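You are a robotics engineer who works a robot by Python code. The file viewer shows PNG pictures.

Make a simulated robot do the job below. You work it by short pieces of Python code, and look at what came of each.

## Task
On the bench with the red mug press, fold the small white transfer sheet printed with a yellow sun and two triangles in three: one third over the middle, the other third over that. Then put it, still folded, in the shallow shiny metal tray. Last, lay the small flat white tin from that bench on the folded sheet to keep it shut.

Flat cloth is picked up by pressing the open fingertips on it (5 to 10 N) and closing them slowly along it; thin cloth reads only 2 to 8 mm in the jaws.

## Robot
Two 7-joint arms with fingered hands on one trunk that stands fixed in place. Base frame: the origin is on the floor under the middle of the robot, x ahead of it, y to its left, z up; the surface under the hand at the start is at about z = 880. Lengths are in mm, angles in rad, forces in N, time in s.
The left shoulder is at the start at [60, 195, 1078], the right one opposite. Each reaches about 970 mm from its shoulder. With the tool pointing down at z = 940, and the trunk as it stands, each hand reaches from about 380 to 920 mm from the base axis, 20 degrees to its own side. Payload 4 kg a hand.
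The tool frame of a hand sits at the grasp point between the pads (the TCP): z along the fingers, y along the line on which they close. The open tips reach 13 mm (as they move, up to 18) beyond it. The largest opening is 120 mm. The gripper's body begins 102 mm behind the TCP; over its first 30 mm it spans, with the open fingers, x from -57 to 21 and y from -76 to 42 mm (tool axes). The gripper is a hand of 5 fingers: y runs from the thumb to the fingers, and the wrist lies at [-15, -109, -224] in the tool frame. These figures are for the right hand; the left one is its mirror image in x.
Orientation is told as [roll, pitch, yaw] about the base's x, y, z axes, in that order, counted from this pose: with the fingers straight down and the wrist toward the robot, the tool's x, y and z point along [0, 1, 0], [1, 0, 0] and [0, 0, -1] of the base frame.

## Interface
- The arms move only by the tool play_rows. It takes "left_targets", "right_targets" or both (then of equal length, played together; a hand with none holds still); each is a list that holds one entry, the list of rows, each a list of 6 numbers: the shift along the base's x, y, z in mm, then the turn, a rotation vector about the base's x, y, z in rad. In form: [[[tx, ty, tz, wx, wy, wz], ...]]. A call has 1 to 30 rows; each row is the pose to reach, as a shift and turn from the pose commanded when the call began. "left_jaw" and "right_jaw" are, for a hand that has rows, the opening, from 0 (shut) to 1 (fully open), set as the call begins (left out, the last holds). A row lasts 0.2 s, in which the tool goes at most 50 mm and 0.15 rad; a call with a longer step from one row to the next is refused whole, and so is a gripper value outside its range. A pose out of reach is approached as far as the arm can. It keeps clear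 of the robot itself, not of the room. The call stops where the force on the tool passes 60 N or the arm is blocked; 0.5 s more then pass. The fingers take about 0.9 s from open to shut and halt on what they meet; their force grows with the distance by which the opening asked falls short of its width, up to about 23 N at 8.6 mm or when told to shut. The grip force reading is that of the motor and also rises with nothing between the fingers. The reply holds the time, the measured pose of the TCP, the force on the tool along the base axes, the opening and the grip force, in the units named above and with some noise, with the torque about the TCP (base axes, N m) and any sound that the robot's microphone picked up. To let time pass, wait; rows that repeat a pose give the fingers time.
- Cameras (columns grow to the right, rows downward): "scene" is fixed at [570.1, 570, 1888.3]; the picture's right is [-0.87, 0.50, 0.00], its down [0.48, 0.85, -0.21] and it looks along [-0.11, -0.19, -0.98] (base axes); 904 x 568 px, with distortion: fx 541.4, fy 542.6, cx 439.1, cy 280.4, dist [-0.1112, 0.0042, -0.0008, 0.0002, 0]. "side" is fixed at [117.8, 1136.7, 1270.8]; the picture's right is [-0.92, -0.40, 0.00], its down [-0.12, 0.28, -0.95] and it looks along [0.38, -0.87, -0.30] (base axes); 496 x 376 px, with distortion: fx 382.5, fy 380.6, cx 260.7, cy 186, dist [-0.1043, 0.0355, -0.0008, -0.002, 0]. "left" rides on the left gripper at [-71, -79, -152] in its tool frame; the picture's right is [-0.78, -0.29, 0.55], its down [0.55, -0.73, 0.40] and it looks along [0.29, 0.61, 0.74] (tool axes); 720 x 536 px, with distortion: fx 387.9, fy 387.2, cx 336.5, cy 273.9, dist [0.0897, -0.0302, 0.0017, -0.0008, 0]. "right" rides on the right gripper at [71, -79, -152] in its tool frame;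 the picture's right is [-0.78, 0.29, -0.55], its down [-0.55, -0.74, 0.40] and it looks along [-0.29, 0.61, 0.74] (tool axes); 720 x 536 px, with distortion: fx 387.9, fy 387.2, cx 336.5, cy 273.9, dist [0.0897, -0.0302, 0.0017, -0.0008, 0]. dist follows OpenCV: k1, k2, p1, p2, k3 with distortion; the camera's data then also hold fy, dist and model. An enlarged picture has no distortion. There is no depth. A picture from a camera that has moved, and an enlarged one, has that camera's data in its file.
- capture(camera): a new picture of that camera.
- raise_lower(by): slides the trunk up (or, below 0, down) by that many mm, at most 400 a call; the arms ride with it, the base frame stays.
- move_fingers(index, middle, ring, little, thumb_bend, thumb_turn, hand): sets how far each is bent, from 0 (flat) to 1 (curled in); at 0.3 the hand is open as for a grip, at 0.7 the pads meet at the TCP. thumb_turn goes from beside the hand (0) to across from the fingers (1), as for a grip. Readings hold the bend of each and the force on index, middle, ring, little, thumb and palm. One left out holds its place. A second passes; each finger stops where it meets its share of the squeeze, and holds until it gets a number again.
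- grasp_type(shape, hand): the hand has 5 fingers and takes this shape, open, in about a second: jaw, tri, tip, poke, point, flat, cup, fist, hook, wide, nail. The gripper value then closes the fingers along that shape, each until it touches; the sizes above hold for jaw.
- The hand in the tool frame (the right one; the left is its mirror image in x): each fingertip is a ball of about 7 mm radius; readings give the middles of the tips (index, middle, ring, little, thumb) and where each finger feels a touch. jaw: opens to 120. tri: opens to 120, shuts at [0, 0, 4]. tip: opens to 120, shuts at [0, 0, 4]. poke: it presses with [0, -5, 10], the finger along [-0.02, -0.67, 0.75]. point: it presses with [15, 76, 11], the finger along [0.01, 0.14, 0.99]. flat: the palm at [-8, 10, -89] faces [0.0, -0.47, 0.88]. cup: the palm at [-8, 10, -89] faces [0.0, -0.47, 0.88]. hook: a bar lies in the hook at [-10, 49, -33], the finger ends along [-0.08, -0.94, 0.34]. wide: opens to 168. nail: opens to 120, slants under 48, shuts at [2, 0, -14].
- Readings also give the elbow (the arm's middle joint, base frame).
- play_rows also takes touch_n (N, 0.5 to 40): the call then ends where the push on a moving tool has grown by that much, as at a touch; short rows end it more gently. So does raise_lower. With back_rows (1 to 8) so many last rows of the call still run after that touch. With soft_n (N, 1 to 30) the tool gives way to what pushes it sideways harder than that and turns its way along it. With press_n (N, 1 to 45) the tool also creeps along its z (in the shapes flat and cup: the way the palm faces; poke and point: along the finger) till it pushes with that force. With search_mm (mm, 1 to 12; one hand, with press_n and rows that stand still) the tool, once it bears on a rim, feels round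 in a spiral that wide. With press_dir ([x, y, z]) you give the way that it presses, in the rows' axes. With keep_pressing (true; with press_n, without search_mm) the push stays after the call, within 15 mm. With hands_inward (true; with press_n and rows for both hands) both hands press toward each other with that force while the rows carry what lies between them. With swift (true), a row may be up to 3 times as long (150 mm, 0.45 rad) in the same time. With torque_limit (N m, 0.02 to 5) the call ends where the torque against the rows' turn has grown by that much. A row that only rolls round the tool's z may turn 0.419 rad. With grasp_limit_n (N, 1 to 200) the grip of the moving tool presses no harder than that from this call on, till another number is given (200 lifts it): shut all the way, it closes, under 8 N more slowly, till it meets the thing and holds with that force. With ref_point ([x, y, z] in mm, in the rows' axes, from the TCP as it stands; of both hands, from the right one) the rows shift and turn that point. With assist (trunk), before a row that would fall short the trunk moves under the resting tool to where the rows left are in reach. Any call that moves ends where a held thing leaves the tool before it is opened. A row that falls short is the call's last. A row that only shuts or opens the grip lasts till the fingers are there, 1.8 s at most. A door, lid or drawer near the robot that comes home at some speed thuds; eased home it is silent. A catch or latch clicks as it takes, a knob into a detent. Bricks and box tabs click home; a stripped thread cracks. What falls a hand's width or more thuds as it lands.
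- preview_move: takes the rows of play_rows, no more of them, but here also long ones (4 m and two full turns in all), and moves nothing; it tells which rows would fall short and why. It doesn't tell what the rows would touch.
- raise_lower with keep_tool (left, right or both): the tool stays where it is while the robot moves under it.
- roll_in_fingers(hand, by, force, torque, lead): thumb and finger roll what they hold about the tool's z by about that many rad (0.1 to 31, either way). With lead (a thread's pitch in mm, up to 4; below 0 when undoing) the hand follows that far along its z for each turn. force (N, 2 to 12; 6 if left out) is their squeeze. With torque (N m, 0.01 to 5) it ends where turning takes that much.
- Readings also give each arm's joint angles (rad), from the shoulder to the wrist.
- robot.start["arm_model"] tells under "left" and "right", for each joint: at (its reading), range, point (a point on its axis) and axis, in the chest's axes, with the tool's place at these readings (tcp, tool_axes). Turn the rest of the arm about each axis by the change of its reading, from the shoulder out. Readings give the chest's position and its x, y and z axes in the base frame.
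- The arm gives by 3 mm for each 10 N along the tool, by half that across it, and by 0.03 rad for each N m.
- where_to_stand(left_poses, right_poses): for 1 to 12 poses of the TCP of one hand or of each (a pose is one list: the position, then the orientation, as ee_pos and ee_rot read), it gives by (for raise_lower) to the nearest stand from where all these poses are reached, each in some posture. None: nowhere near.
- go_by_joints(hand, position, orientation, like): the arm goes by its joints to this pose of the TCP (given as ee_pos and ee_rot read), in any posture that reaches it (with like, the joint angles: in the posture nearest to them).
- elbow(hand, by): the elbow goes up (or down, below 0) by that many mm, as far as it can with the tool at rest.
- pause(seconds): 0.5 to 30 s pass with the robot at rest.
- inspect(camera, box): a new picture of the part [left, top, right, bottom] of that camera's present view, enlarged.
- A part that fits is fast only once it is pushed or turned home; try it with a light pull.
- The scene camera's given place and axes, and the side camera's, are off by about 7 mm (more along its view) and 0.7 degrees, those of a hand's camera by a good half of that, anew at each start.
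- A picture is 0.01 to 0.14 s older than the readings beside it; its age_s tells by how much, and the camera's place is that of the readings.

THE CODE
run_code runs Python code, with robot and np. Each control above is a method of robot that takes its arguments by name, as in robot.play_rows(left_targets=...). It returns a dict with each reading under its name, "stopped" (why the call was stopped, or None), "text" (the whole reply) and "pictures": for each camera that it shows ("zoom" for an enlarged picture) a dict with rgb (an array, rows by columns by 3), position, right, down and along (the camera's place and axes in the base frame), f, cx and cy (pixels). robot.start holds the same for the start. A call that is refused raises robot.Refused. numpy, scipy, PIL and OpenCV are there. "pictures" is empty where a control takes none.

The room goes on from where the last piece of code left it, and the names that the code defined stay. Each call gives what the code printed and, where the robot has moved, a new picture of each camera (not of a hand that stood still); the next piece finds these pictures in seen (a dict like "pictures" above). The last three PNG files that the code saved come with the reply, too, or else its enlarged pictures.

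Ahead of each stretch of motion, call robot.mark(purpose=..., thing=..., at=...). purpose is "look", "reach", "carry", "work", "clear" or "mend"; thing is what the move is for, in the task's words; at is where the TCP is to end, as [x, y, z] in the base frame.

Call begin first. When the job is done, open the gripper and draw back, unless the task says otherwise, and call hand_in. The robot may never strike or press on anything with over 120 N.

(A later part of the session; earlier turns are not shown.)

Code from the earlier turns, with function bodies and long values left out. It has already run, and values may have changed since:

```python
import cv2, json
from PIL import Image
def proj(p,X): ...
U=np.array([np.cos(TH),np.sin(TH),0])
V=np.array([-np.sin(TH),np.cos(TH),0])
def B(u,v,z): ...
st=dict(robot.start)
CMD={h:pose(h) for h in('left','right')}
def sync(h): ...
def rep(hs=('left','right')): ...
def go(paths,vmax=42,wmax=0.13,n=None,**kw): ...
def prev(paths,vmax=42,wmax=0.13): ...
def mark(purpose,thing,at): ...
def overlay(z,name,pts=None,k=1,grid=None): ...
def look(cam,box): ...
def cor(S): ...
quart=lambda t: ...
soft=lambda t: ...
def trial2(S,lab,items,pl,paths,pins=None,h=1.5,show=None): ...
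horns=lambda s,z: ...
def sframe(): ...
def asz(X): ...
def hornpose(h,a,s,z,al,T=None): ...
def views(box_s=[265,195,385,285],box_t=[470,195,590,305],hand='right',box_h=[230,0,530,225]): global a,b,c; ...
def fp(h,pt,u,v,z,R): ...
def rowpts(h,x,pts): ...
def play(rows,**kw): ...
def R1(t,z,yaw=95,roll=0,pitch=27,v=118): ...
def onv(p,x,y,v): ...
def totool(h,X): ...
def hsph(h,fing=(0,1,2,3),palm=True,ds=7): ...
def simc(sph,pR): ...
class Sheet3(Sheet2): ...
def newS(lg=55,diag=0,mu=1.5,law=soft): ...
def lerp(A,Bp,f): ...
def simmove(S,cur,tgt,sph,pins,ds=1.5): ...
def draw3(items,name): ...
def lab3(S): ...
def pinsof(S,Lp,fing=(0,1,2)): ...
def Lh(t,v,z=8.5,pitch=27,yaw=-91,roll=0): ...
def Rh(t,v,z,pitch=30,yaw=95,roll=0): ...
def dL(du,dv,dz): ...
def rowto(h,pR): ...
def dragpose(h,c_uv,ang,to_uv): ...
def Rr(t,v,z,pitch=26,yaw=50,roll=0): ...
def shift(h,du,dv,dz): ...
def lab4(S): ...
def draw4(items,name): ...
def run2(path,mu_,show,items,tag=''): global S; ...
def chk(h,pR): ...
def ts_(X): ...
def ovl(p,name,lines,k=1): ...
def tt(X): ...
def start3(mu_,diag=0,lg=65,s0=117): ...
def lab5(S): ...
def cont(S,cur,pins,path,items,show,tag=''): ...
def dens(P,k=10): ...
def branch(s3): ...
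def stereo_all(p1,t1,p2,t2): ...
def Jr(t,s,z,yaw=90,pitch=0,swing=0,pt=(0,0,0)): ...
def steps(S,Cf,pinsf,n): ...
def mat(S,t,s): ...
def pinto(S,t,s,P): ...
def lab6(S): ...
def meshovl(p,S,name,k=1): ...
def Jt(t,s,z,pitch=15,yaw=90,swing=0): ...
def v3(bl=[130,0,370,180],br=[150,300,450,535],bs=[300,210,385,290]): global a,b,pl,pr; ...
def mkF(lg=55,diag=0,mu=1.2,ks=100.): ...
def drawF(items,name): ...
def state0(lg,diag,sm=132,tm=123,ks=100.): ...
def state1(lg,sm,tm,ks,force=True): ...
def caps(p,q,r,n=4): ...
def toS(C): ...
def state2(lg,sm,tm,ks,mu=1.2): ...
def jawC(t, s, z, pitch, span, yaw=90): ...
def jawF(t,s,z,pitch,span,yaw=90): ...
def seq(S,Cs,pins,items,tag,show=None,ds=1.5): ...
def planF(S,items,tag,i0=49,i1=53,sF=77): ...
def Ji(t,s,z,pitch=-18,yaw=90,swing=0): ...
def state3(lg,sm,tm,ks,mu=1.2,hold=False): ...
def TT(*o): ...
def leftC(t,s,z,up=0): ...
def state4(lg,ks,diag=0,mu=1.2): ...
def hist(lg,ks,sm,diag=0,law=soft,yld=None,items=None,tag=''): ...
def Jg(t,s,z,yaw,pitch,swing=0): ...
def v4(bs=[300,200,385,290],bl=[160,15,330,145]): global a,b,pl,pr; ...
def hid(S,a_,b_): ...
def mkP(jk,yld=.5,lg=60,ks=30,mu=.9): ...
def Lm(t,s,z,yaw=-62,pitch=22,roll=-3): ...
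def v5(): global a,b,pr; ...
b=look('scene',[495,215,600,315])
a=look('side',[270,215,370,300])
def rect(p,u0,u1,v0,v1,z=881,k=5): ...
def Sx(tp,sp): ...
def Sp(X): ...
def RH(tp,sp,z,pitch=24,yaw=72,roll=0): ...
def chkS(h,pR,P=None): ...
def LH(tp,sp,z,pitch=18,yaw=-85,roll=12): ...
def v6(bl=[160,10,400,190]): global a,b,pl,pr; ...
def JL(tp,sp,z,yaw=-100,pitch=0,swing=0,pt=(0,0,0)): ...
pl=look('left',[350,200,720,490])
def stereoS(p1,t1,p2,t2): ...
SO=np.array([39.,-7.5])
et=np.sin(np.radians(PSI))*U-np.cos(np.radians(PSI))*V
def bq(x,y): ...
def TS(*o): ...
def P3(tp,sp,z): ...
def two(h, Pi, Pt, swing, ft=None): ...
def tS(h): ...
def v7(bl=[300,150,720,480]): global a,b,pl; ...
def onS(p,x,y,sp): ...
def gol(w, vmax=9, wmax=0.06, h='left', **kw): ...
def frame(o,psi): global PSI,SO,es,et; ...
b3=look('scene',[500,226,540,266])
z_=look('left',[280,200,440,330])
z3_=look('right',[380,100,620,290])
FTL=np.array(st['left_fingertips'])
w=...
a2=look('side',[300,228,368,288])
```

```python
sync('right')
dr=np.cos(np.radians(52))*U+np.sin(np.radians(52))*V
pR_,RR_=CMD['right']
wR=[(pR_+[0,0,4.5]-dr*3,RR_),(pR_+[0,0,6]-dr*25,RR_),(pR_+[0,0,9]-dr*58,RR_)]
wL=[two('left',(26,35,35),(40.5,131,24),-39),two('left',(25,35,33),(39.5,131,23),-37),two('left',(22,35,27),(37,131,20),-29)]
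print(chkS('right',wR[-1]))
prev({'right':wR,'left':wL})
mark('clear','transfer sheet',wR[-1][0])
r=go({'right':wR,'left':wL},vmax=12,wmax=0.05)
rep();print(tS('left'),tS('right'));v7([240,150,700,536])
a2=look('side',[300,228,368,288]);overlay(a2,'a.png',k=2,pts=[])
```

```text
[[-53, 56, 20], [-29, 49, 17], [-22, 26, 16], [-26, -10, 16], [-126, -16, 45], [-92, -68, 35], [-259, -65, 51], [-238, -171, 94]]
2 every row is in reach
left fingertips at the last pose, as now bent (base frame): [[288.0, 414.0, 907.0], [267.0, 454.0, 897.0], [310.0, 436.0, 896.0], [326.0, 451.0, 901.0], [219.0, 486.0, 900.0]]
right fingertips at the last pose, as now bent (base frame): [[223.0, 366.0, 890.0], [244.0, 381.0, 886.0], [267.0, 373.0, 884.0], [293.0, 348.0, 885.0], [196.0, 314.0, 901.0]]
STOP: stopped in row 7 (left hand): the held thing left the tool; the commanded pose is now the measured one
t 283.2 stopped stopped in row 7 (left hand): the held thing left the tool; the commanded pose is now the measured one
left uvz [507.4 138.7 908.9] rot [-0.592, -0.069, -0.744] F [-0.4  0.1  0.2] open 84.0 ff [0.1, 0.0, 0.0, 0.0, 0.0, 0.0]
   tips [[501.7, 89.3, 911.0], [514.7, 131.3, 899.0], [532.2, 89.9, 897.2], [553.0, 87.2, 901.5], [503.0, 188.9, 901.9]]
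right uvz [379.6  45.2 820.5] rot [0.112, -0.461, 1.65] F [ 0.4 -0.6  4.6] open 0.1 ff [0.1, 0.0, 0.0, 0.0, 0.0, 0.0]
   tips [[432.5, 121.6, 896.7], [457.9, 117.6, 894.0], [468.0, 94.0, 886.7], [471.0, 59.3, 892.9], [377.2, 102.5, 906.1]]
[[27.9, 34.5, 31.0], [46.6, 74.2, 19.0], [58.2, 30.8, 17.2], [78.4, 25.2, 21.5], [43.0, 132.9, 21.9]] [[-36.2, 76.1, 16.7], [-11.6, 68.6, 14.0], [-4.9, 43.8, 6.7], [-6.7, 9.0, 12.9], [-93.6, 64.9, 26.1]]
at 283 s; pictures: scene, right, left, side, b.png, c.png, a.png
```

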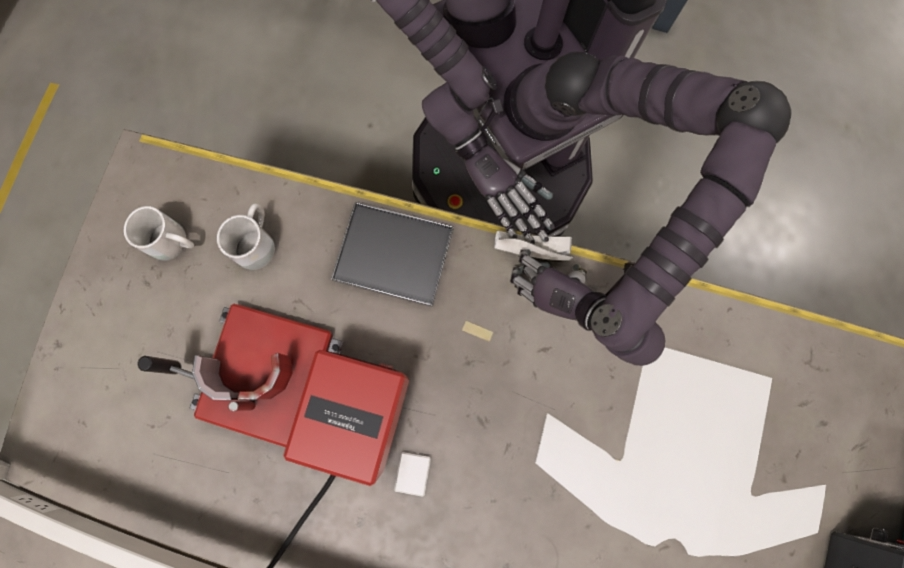

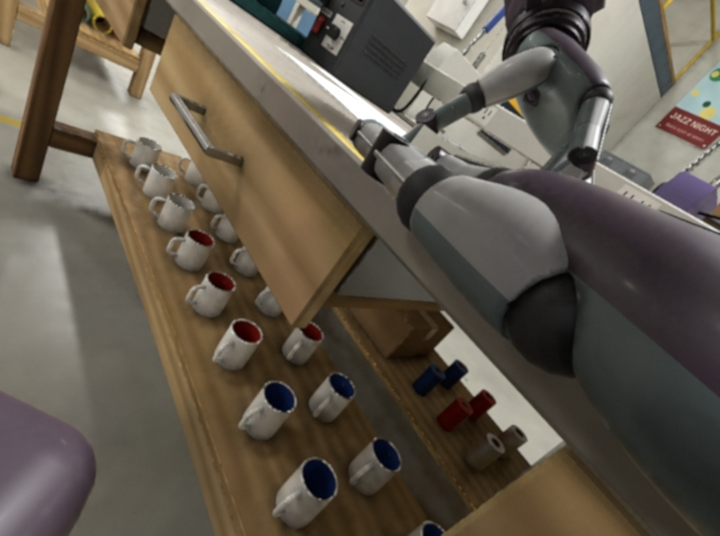

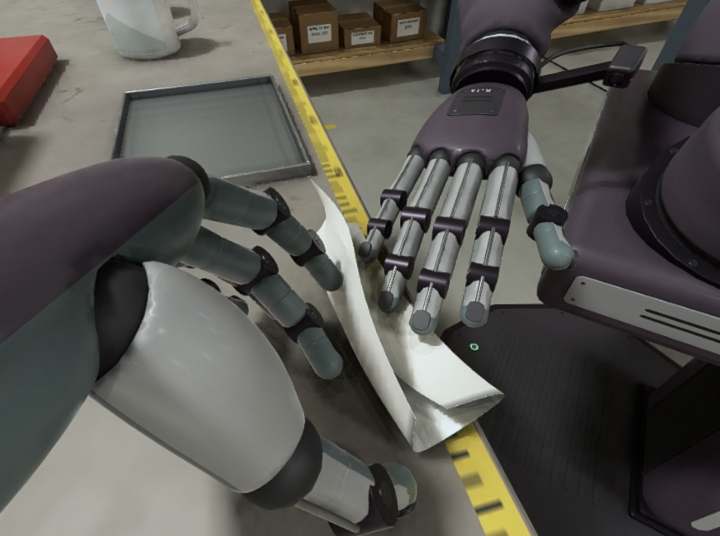

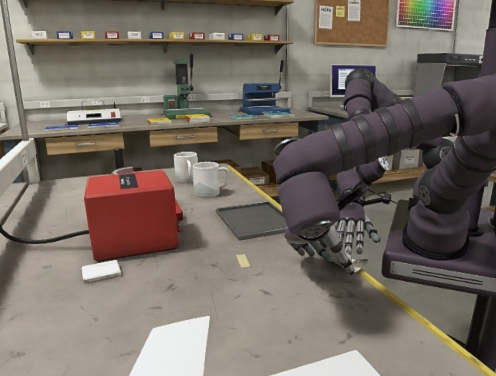

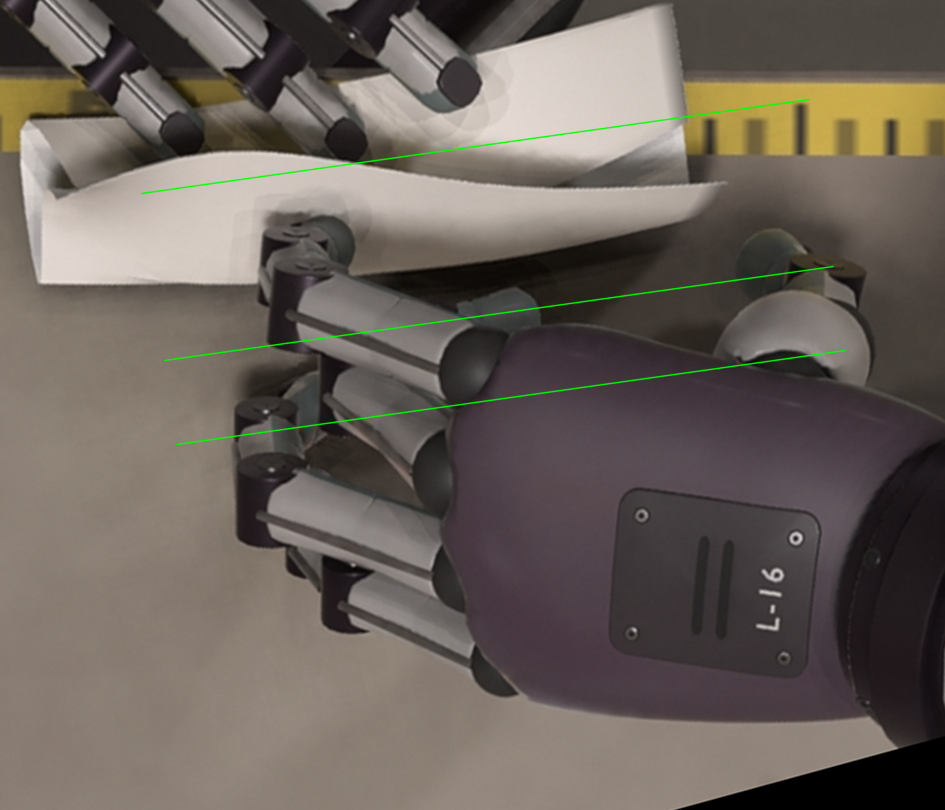

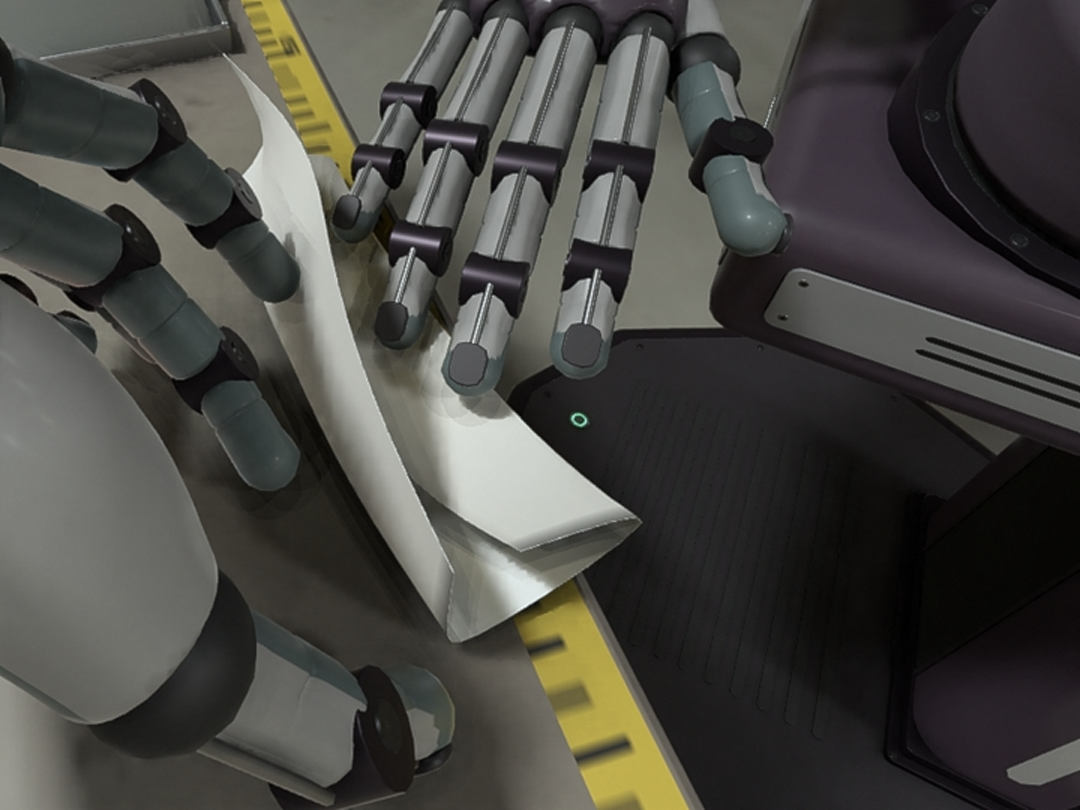

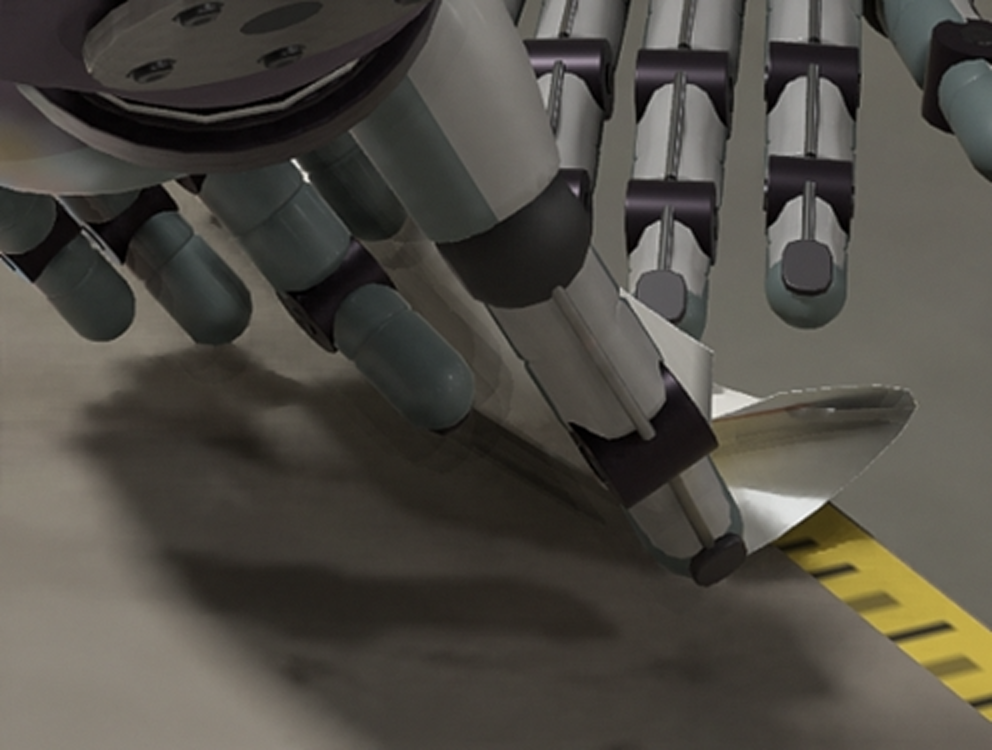

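```python
print({k:v for k,v in st.items() if k.startswith('right')})
print(st['text'])
```

```text
{'right_ee_pos': [236.5, 300.4, 820.5], 'right_ee_rot': [0.112, -0.461, 1.65], 'right_wrist_force': [0.7, -0.2, 4.6], 'right_torque': [0.43, -0.1, 0.03], 'right_opening': 0.1, 'right_gripper_force': 0.1, 'right_shape': 'flat', 'right_bend': [0.0, 0.0, 0.03, 0.0, 0.33, 0.0], 'right_finger forces': [0.1, 0.0, 0.0, 0.0, 0.0, 0.0], 'right_fingertips': [[12.4, 116.7, -25.9], [-10.4, 127.5, -20.0], [-33.4, 114.1, -21.1], [-56.2, 94.9, -40.2], [45.3, 75.7, -53.2]], 'right_joint angles': [-0.311, 0.906, 0.768, 2.292, -0.265, -0.319, -0.613], 'right_elbow': [331.8, -153.8, 1220.9], "right joints allow a turn about the tool's z of": [1.222, -1.745], 'right_still pressing with': 12, 'right_mean force': [-0.36, -1.0, 12.26], 'right_touch': [None, [-12.5, 55.9, -8.8], None, None, None]}
time: 283.2
left_ee_pos: [260.7, 456.9, 908.9]
left_ee_rot: [-0.592, -0.069, -0.744]
left_wrist_force: [-0.4, -0.2, 0.2]
left_torque: [0.01, 0.01, 0.05]
left_opening: 84.0
left_gripper_force: 0.2
left_shape: fingers
left_bend: [0.42, 0.7, 0.42, 0.42, 0.41, 0.99]
left_finger forces: [0.1, 0.0, 0.0, 0.0, 0.0, 0.0]
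left_fingertips: [[-5.7, 49.2, 5.4], [11.6, 7.0, 4.7], [27.3, 48.9, -0.1], [42.2, 52.7, -15.0], [0.0, -50.7, 4.2]]
left_joint angles: [-0.951, -0.513, -1.557, 1.829, 0.033, 1.464, -1.164]
left_elbow: [-11.3, 453.0, 1230.6]
right_ee_pos: [236.5, 300.4, 820.5]
right_ee_rot: [0.112, -0.461, 1.65]
right_wrist_force: [0.7, -0.2, 4.6]
right_torque: [0.43, -0.1, 0.03]
right_opening: 0.1
right_gripper_force: 0.1
right_shape: flat
right_bend: [0.0, 0.0, 0.03, 0.0, 0.33, 0.0]
right_finger forces: [0.1, 0.0, 0.0, 0.0, 0.0, 0.0]
right_fingertips: [[12.4, 116.7, -25.9], [-10.4, 127.5, -20.0], [-33.4, 114.1, -21.1], [-56.2, 94.9, -40.2], [45.3, 75.7, -53.2]]
right_joint angles: [-0.311, 0.906, 0.768, 2.292, -0.265, -0.319, -0.613]
right_elbow: [331.8, -153.8, 1220.9]
left joints allow a turn about the tool's z of: [1.047, -4.189]
right joints allow a turn about the tool's z of: [1.222, -1.745]
trunk travel left (down, up): [-419.0, 171.0]
chest position: [1.4, 2.6, 996.8]
chest axes: [[1.0, -0.0001, -0.0008], [0.0001, 1.0, -0.0019], [0.0008, 0.0019, 1.0]]
stopped in row 7 (left hand): the held thing left the tool; the commanded pose is now the measured one
at 283 s; pictures: none, as the robot has not moved
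```

```python
sync('right');sync('left');FTL=np.array(st['left_fingertips'])
frame(Sx(9.5,-23.2),98);print(SO,tS('left'),tS('right'))
pR_,RR_=CMD['right']
wR=[(pR_+[0,0,-4.5],RR_),(pR_+[0,0,-6]+et*10,RR_),(pR_+[0,0,-6]+et*33,RR_)]
wL=[two('left',(22,58,32),(36,155,23),-33),two('left',(42,56,35),(53,152,26),-36),two('left',(71,44,40),(76,140,28),-40)]
for q in wL: print(chkS('left',q,FTL)[:5])
prev({'right':wR,'left':wL})
mark('mend','transfer sheet',wR[-1][0])
r=go({'right':wR,'left':wL},vmax=10,wmax=0.05)
play({'right':np.zeros((2,6))},press_n=6,press_dir=[0,0,-1],keep_pressing=True)
rep();print(tS('left'),tS('right'),st['right_bend'])
def v7(bl=[240,150,700,536]):
    global a,a2,b,pl
    b=look('scene',[485,215,595,325]);a=a2=look('side',[295,222,368,288]);pl=look('left',bl)
    im=rect(b,436,586,0,210,k=4.5).copy()
    for tp in (0,37.5,56.25):
        P=np.array([Sx(tp,0),Sx(tp,150)]);cv2.polylines(im,[np.round(np.c_[(P[:,1]+60),P[:,0]-10]*4.5).astype(np.int32)],False,(0,255,0),1,cv2.LINE_AA)
    Image.fromarray(im).save('b.png');overlay(a,'a.png',k=2,pts=[]);overlay(pl,'c.png',k=1.5,pts=[])
def bq(x,y): return proj(b,B(436+y/4.5,x/4.5,881))[0]
v7()
```

```text
[ 65.5 -30.4] [[18.4, 57.7, 31.0], [37.1, 97.4, 19.0], [48.7, 54.0, 17.2], [68.9, 48.4, 21.5], [33.5, 156.1, 21.9]] [[-45.7, 99.3, 16.7], [-21.1, 91.8, 14.0], [-14.4, 67.0, 6.7], [-16.2, 32.2, 12.9], [-103.1, 88.1, 26.1]]
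[[22, 57, 32], [40, 98, 20], [52, 54, 18], [72, 49, 23], [36, 156, 22]]
[[42, 56, 35], [58, 96, 22], [71, 53, 20], [92, 48, 23], [53, 155, 25]]
[[71, 44, 40], [84, 85, 25], [99, 42, 23], [120, 39, 25], [76, 143, 27]]
2 every row is in reach
left fingertips at the last pose, as now bent (base frame): [[332.0, 451.0, 920.0], [307.0, 486.0, 905.0], [351.0, 472.0, 903.0], [366.0, 488.0, 904.0], [257.0, 514.0, 908.0]]
right fingertips at the last pose, as now bent (base frame): [[238.0, 420.0, 888.0], [259.0, 435.0, 885.0], [283.0, 426.0, 878.0], [309.0, 402.0, 884.0], [211.0, 367.0, 898.0]]
t 286.1 stopped None
left uvz [554.  133.4 913.5] rot [-0.699, -0.1, -0.646] F [ 0.  -0.6  0. ] open 84.0 ff [0.0, 0.1, 0.0, 0.1, 0.1, 0.0]
   tips [[553.1, 83.8, 917.9], [560.9, 126.3, 903.2], [581.8, 86.4, 901.0], [603.1, 85.8, 903.2], [544.4, 182.7, 905.2]]
right uvz [412.   51.6 814.6] rot [0.109, -0.459, 1.653] F [-1.2  0.1  4.5] open 0.1 ff [0.1, 0.0, 0.0, 0.1, 0.0, 0.0]
   tips [[464.6, 128.4, 890.6], [490.4, 124.1, 888.5], [501.9, 102.9, 886.6], [501.5, 64.8, 886.2], [409.3, 109.2, 900.0]]
[[68.5, 45.1, 37.9], [82.1, 86.1, 23.2], [97.3, 43.6, 21.0], [118.3, 40.1, 23.2], [73.6, 144.2, 25.2]] [[-12.9, 101.5, 10.6], [12.0, 93.7, 8.5], [20.5, 71.1, 6.6], [14.8, 33.4, 6.2], [-70.4, 90.2, 20.0]] [0.0, 0.0, 0.0, 0.01, 0.33, 0.0]
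at 286 s; pictures: scene, right, left, side, b.png, a.png, c.png
```

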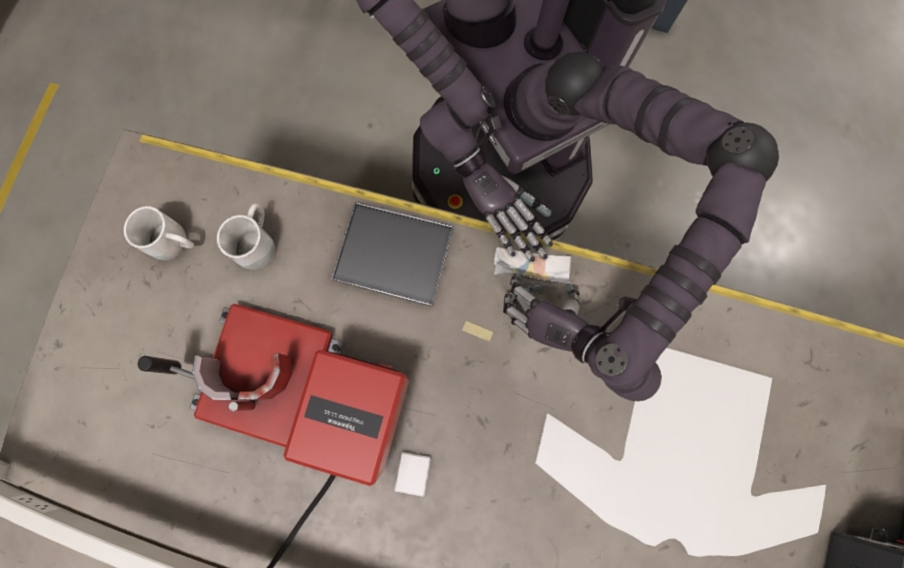

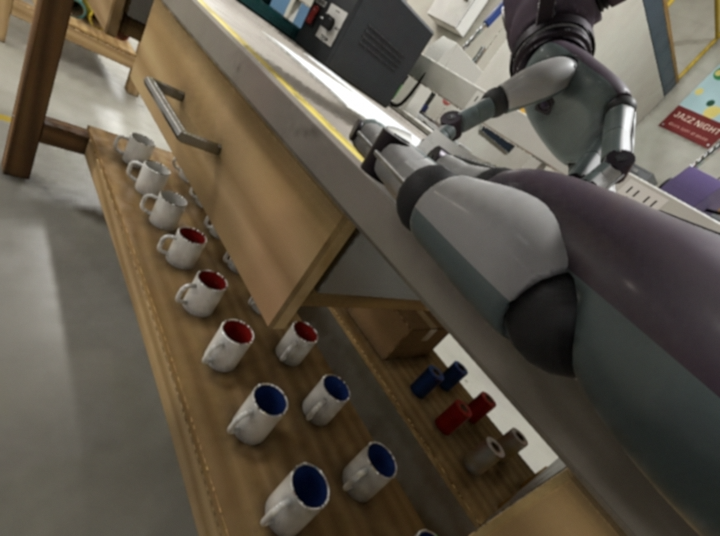

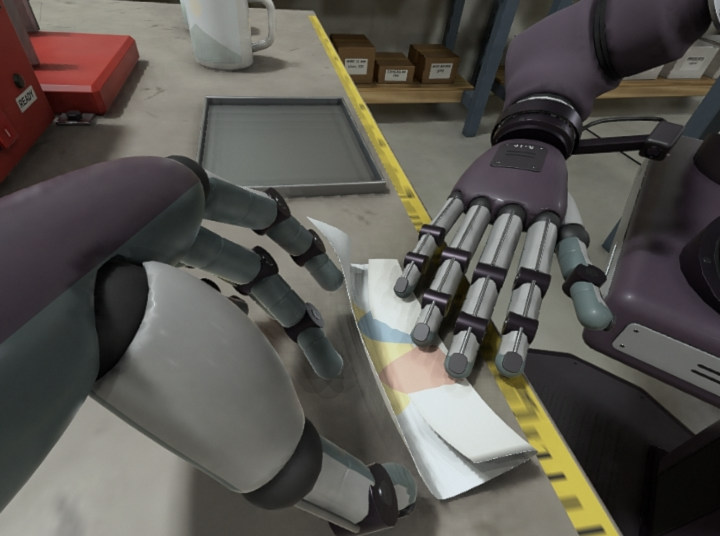

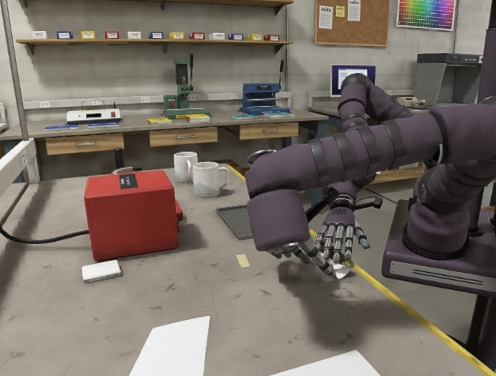

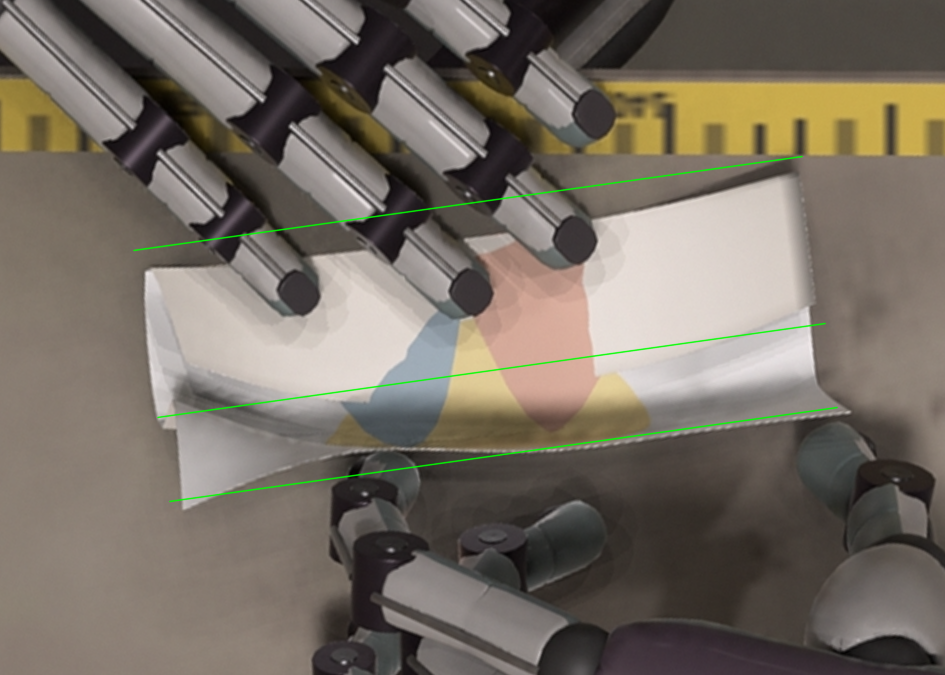

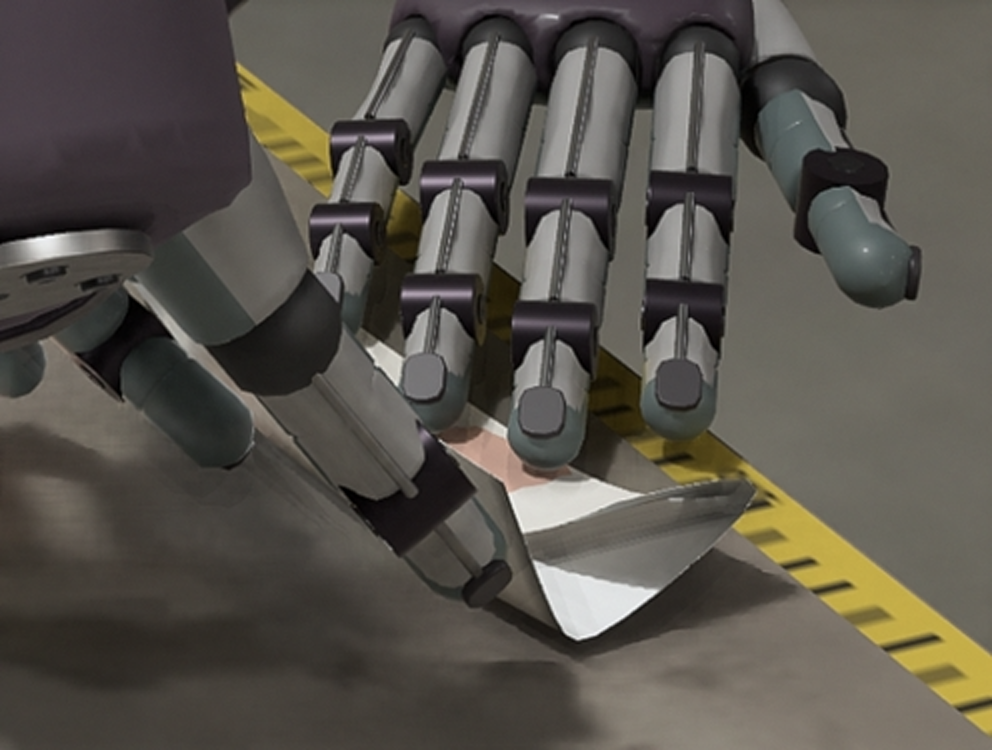

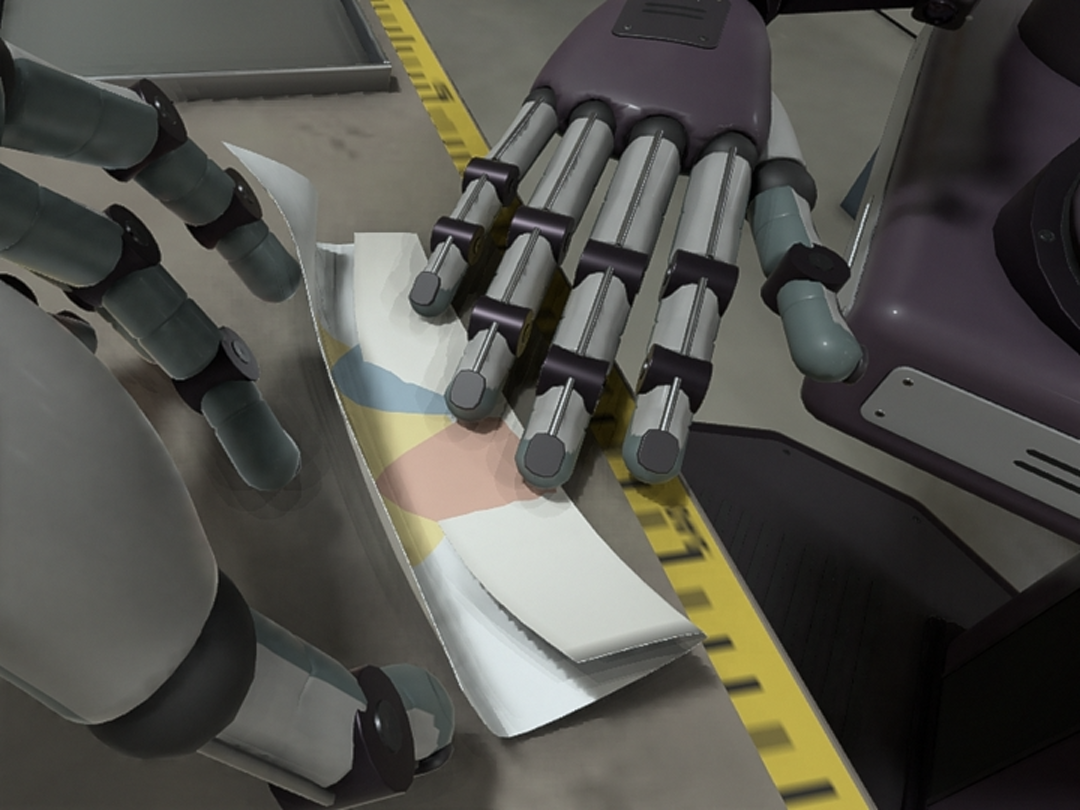

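```python
import inspect as I
rep()
print(tS('left')); print(tS('right'))
v7()
```

```text
t 286.1 stopped None
left uvz [554.  133.4 913.5] rot [-0.699, -0.1, -0.646] F [ 0.  -0.6  0. ] open 84.0 ff [0.0, 0.1, 0.0, 0.1, 0.1, 0.0]
   tips [[553.1, 83.8, 917.9], [560.9, 126.3, 903.2], [581.8, 86.4, 901.0], [603.1, 85.8, 903.2], [544.4, 182.7, 905.2]]
right uvz [412.   51.6 814.6] rot [0.109, -0.459, 1.653] F [-1.2  0.1  4.5] open 0.1 ff [0.1, 0.0, 0.0, 0.1, 0.0, 0.0]
   tips [[464.6, 128.4, 890.6], [490.4, 124.1, 888.5], [501.9, 102.9, 886.6], [501.5, 64.8, 886.2], [409.3, 109.2, 900.0]]
[[68.5, 45.1, 37.9], [82.1, 86.1, 23.2], [97.3, 43.6, 21.0], [118.3, 40.1, 23.2], [73.6, 144.2, 25.2]]
[[-12.9, 101.5, 10.6], [12.0, 93.7, 8.5], [20.5, 71.1, 6.6], [14.8, 33.4, 6.2], [-70.4, 90.2, 20.0]]
at 286 s; pictures: b.png, a.png, c.png
```

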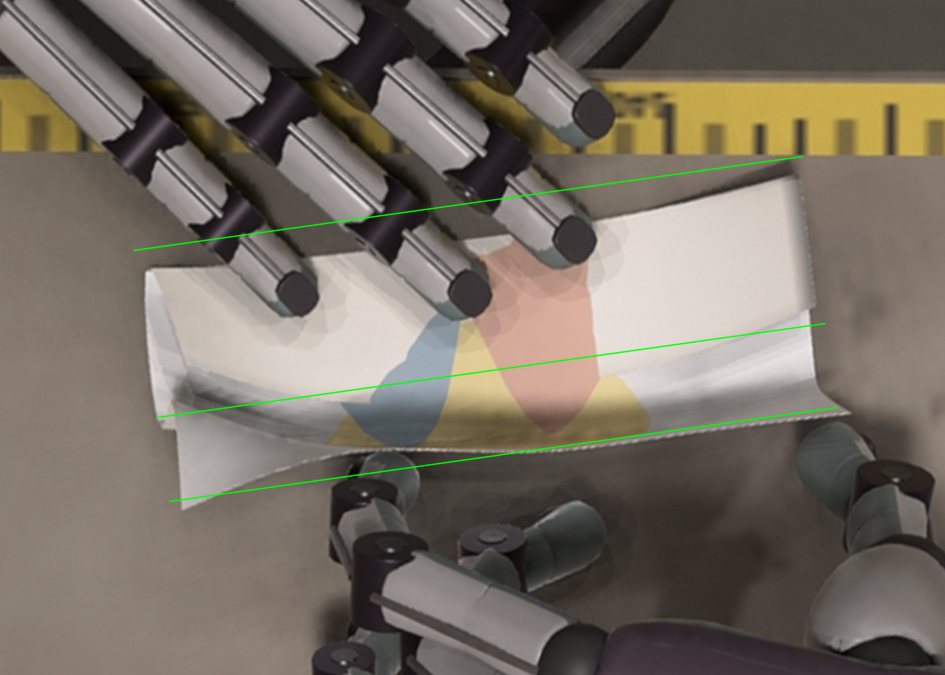

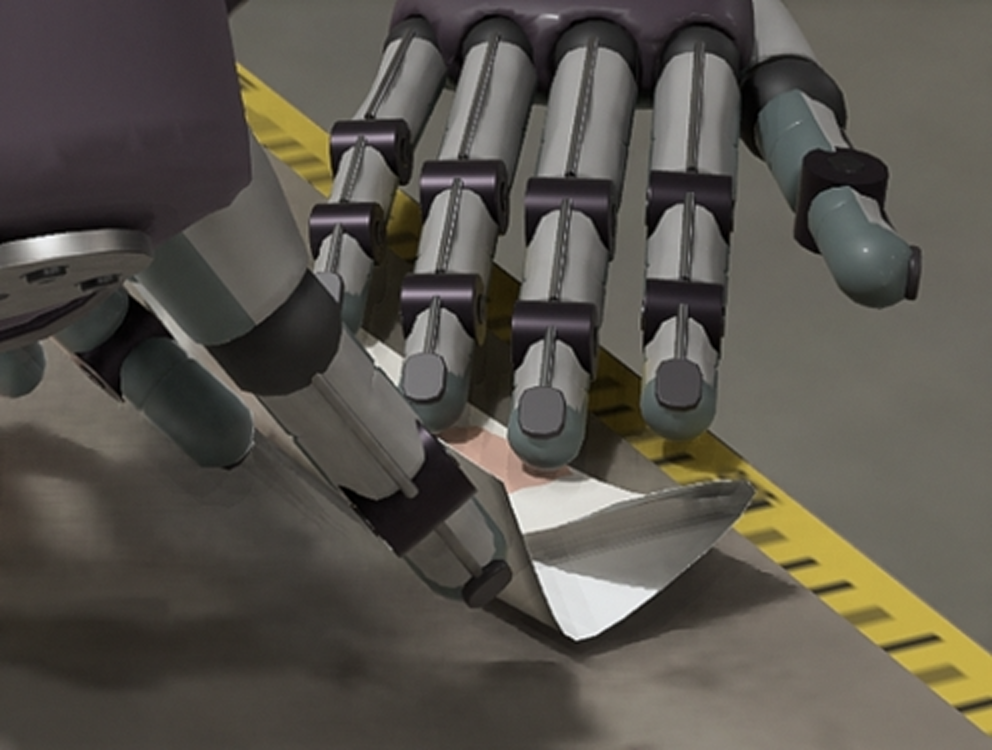

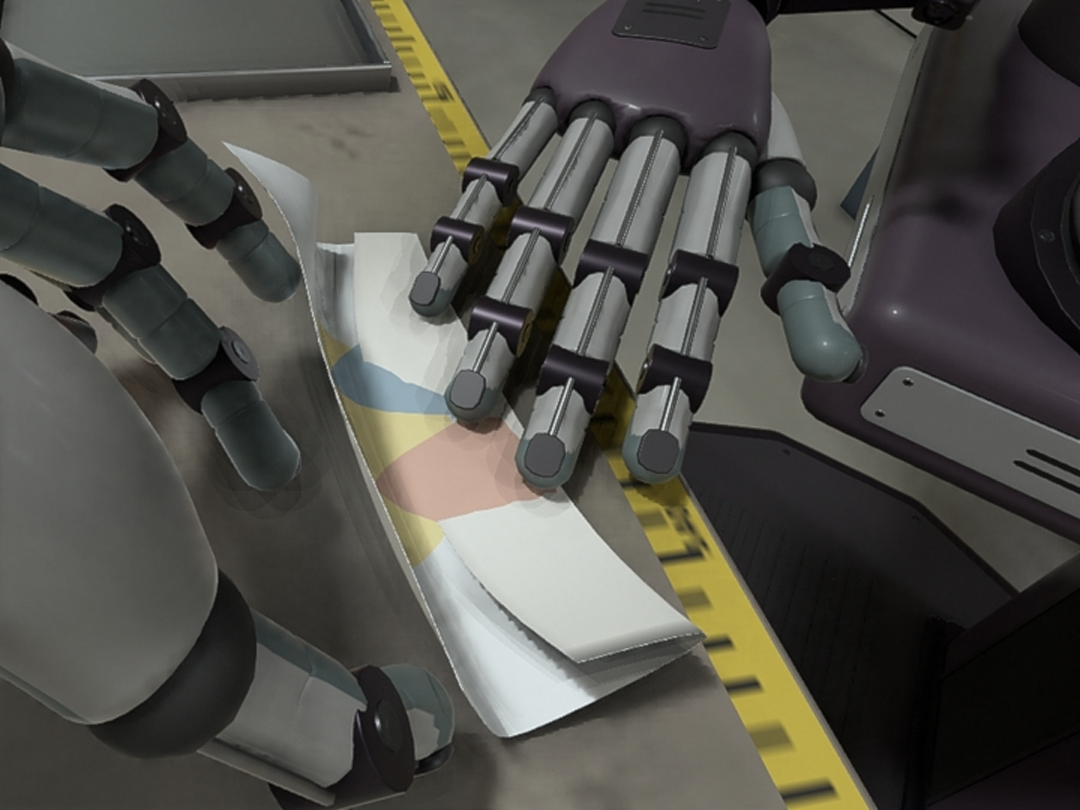

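```python
W=[two('left',(68,36,46),(72,134,28),-42),two('left',(52,34,51),(60,131,30),-43),two('left',(38,35,45),(48,131,29),-45),two('left',(26,35,36),(41,131,24.5),-40)]
for w in W: print(chkS('left',w))
print(prev({'left':W}))
```

```text
[[85, -27, 83], [98, -40, 65], [117, -32, 54], [144, -9, 45], [128, 60, 121], [175, 68, 80], [123, 187, 185], [235, 217, 176]]
[[67, -28, 90], [79, -43, 72], [98, -36, 60], [126, -14, 50], [115, 58, 125], [161, 62, 82], [116, 187, 184], [229, 212, 173]]
[[53, -30, 80], [63, -44, 61], [82, -36, 49], [111, -15, 39], [104, 53, 118], [149, 58, 74], [111, 179, 184], [224, 201, 170]]
[[35, -31, 70], [46, -45, 52], [67, -38, 41], [97, -18, 35], [86, 48, 115], [135, 52, 76], [91, 171, 186], [206, 189, 183]]
Traceback (most recent call last):
  File "code258", line 3, in <module>
    print(prev({'left':W}))
          ~~~~^^^^^^^^^^^^
  File "code8", line 56, in prev
    rows=mkrows(paths,vmax,wmax); print(len(next(iter(rows.values()))),robot.preview_move(**{h+'_targets':[v.tolist()] for h,v in rows.items()})['text'])
  File "code8", line 32, in mkrows
    Ys={h:dense(*CMD[h],w) for h,w in paths.items()}
          ~~~~~^^^^^^^^^^^
  File "code8", line 21, in dense
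    Y=f(np.linspace(0,t[-1],m)); Y[:,:3]=np.outer(Y[:,0],U)+np.outer(Y[:,1],V)+np.outer(Y[:,2],W)
                                                                               ~~~~~~~~^^^^^^^^^^
ValueError: setting an array element with a sequence. The requested array has an inhomogeneous shape after 3 dimensions. The detected shape was (4, 2, 3) + inhomogeneous part.
at 286 s; pictures: none, as the robot has not moved
```

```python
WP=W; W=np.array([0,0,1.])
print(U,V,W)
print(prev({'left':WP}))
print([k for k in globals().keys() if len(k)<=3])
```

```text
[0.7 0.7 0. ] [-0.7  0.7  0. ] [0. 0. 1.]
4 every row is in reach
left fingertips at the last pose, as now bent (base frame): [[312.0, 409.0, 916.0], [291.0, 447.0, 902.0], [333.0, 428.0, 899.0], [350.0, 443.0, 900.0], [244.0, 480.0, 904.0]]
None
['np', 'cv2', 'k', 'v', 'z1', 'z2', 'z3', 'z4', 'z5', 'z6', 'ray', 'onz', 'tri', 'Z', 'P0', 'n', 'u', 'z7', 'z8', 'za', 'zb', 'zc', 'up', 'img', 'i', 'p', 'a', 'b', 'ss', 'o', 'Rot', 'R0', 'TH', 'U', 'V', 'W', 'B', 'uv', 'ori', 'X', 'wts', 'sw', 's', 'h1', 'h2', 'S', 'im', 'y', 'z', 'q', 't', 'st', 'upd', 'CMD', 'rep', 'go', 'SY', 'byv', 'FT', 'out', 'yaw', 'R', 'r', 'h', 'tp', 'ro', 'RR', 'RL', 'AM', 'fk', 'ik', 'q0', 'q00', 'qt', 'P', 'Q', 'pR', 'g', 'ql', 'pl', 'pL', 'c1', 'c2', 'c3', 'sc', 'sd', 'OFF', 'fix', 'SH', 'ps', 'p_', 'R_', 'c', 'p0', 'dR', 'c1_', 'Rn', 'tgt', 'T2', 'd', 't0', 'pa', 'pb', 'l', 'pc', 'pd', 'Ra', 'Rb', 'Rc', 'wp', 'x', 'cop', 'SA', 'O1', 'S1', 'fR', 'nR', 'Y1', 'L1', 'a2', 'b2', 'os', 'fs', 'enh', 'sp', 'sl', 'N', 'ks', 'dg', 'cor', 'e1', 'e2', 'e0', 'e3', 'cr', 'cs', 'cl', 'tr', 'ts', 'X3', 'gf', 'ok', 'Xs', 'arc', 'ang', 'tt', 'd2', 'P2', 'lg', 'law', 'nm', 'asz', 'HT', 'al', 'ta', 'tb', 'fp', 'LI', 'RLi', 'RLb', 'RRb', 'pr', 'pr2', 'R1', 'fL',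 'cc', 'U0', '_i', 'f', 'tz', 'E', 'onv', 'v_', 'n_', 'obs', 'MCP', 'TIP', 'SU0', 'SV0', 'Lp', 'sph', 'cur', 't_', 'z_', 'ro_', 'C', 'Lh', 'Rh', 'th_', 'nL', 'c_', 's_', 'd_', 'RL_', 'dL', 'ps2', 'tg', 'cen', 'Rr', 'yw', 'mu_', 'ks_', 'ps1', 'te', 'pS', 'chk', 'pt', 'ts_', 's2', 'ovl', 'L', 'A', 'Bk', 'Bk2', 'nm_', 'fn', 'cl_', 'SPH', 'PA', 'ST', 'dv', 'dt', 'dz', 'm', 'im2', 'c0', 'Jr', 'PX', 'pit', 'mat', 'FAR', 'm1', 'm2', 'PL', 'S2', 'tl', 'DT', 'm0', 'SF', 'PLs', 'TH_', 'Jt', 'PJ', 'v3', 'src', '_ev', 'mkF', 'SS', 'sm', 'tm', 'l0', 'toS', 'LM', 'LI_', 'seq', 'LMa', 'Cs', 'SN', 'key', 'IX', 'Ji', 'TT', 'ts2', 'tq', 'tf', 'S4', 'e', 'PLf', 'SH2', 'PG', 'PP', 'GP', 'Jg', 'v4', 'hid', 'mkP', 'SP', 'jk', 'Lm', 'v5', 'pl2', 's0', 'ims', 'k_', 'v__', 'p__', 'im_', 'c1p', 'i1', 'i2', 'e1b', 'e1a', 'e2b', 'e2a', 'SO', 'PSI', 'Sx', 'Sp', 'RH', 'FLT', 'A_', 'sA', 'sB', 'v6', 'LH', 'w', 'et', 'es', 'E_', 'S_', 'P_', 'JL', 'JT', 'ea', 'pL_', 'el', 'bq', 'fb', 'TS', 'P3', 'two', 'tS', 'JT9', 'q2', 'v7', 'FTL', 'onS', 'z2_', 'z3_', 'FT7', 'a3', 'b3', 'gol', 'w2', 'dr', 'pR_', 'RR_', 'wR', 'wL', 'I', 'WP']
at 286 s; pictures: scene, side
```

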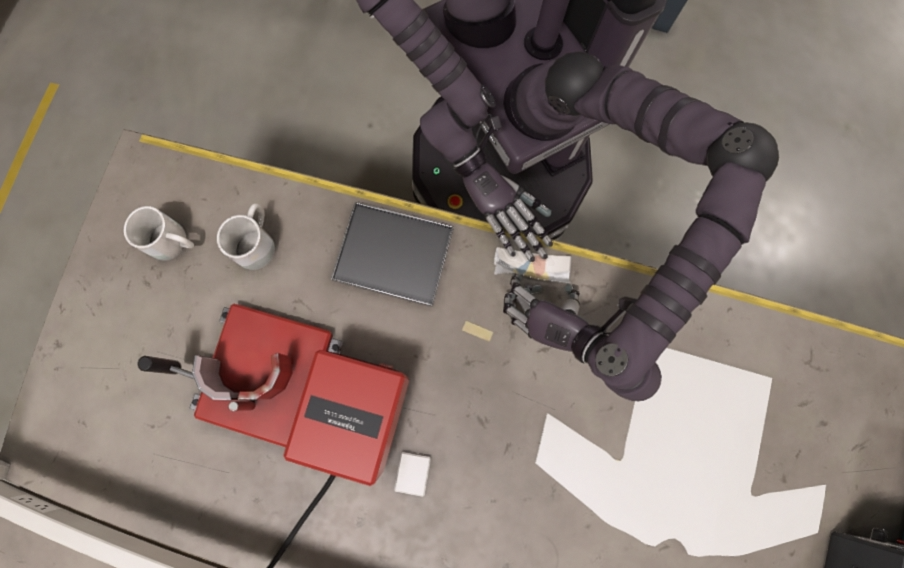

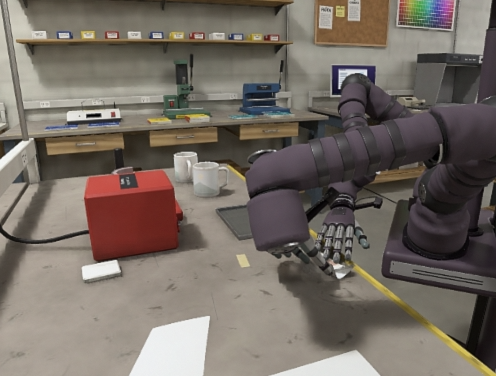

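```python
mark('work','transfer sheet',WP[-1][0])
gol(WP,vmax=8,wmax=0.06)
rep(); print(tS('left')); print(tS('right'))
v7()
```

```text
t 288.5 stopped None
left uvz [517.2 116.5 912.3] rot [-0.701, -0.087, -0.746] F [1.6 1.7 2.2] open 83.9 ff [0.0, 0.0, 0.0, 0.0, 0.0, 0.0]
   tips [[511.3, 67.2, 916.1], [523.3, 108.8, 901.9], [540.1, 67.2, 899.1], [561.2, 64.4, 901.2], [512.5, 166.6, 904.7]]
right uvz [411.9  50.1 814.8] rot [0.107, -0.465, 1.654] F [-0.6 -1.1  5.6] open 0.1 ff [0.0, 0.1, 0.2, 0.0, 0.0, 0.1]
   tips [[464.1, 126.7, 891.3], [490.3, 122.2, 889.6], [501.4, 101.2, 887.5], [501.0, 63.0, 886.9], [408.8, 107.4, 900.3]]
[[24.8, 34.4, 36.1], [42.5, 74.0, 21.9], [53.3, 30.4, 19.1], [73.8, 24.7, 21.2], [39.8, 132.7, 24.7]]
[[-13.7, 99.9, 11.3], [11.7, 91.8, 9.6], [19.7, 69.5, 7.5], [14.0, 31.7, 6.9], [-71.1, 88.5, 20.3]]
at 289 s; pictures: scene, left, side, b.png, a.png, c.png
```

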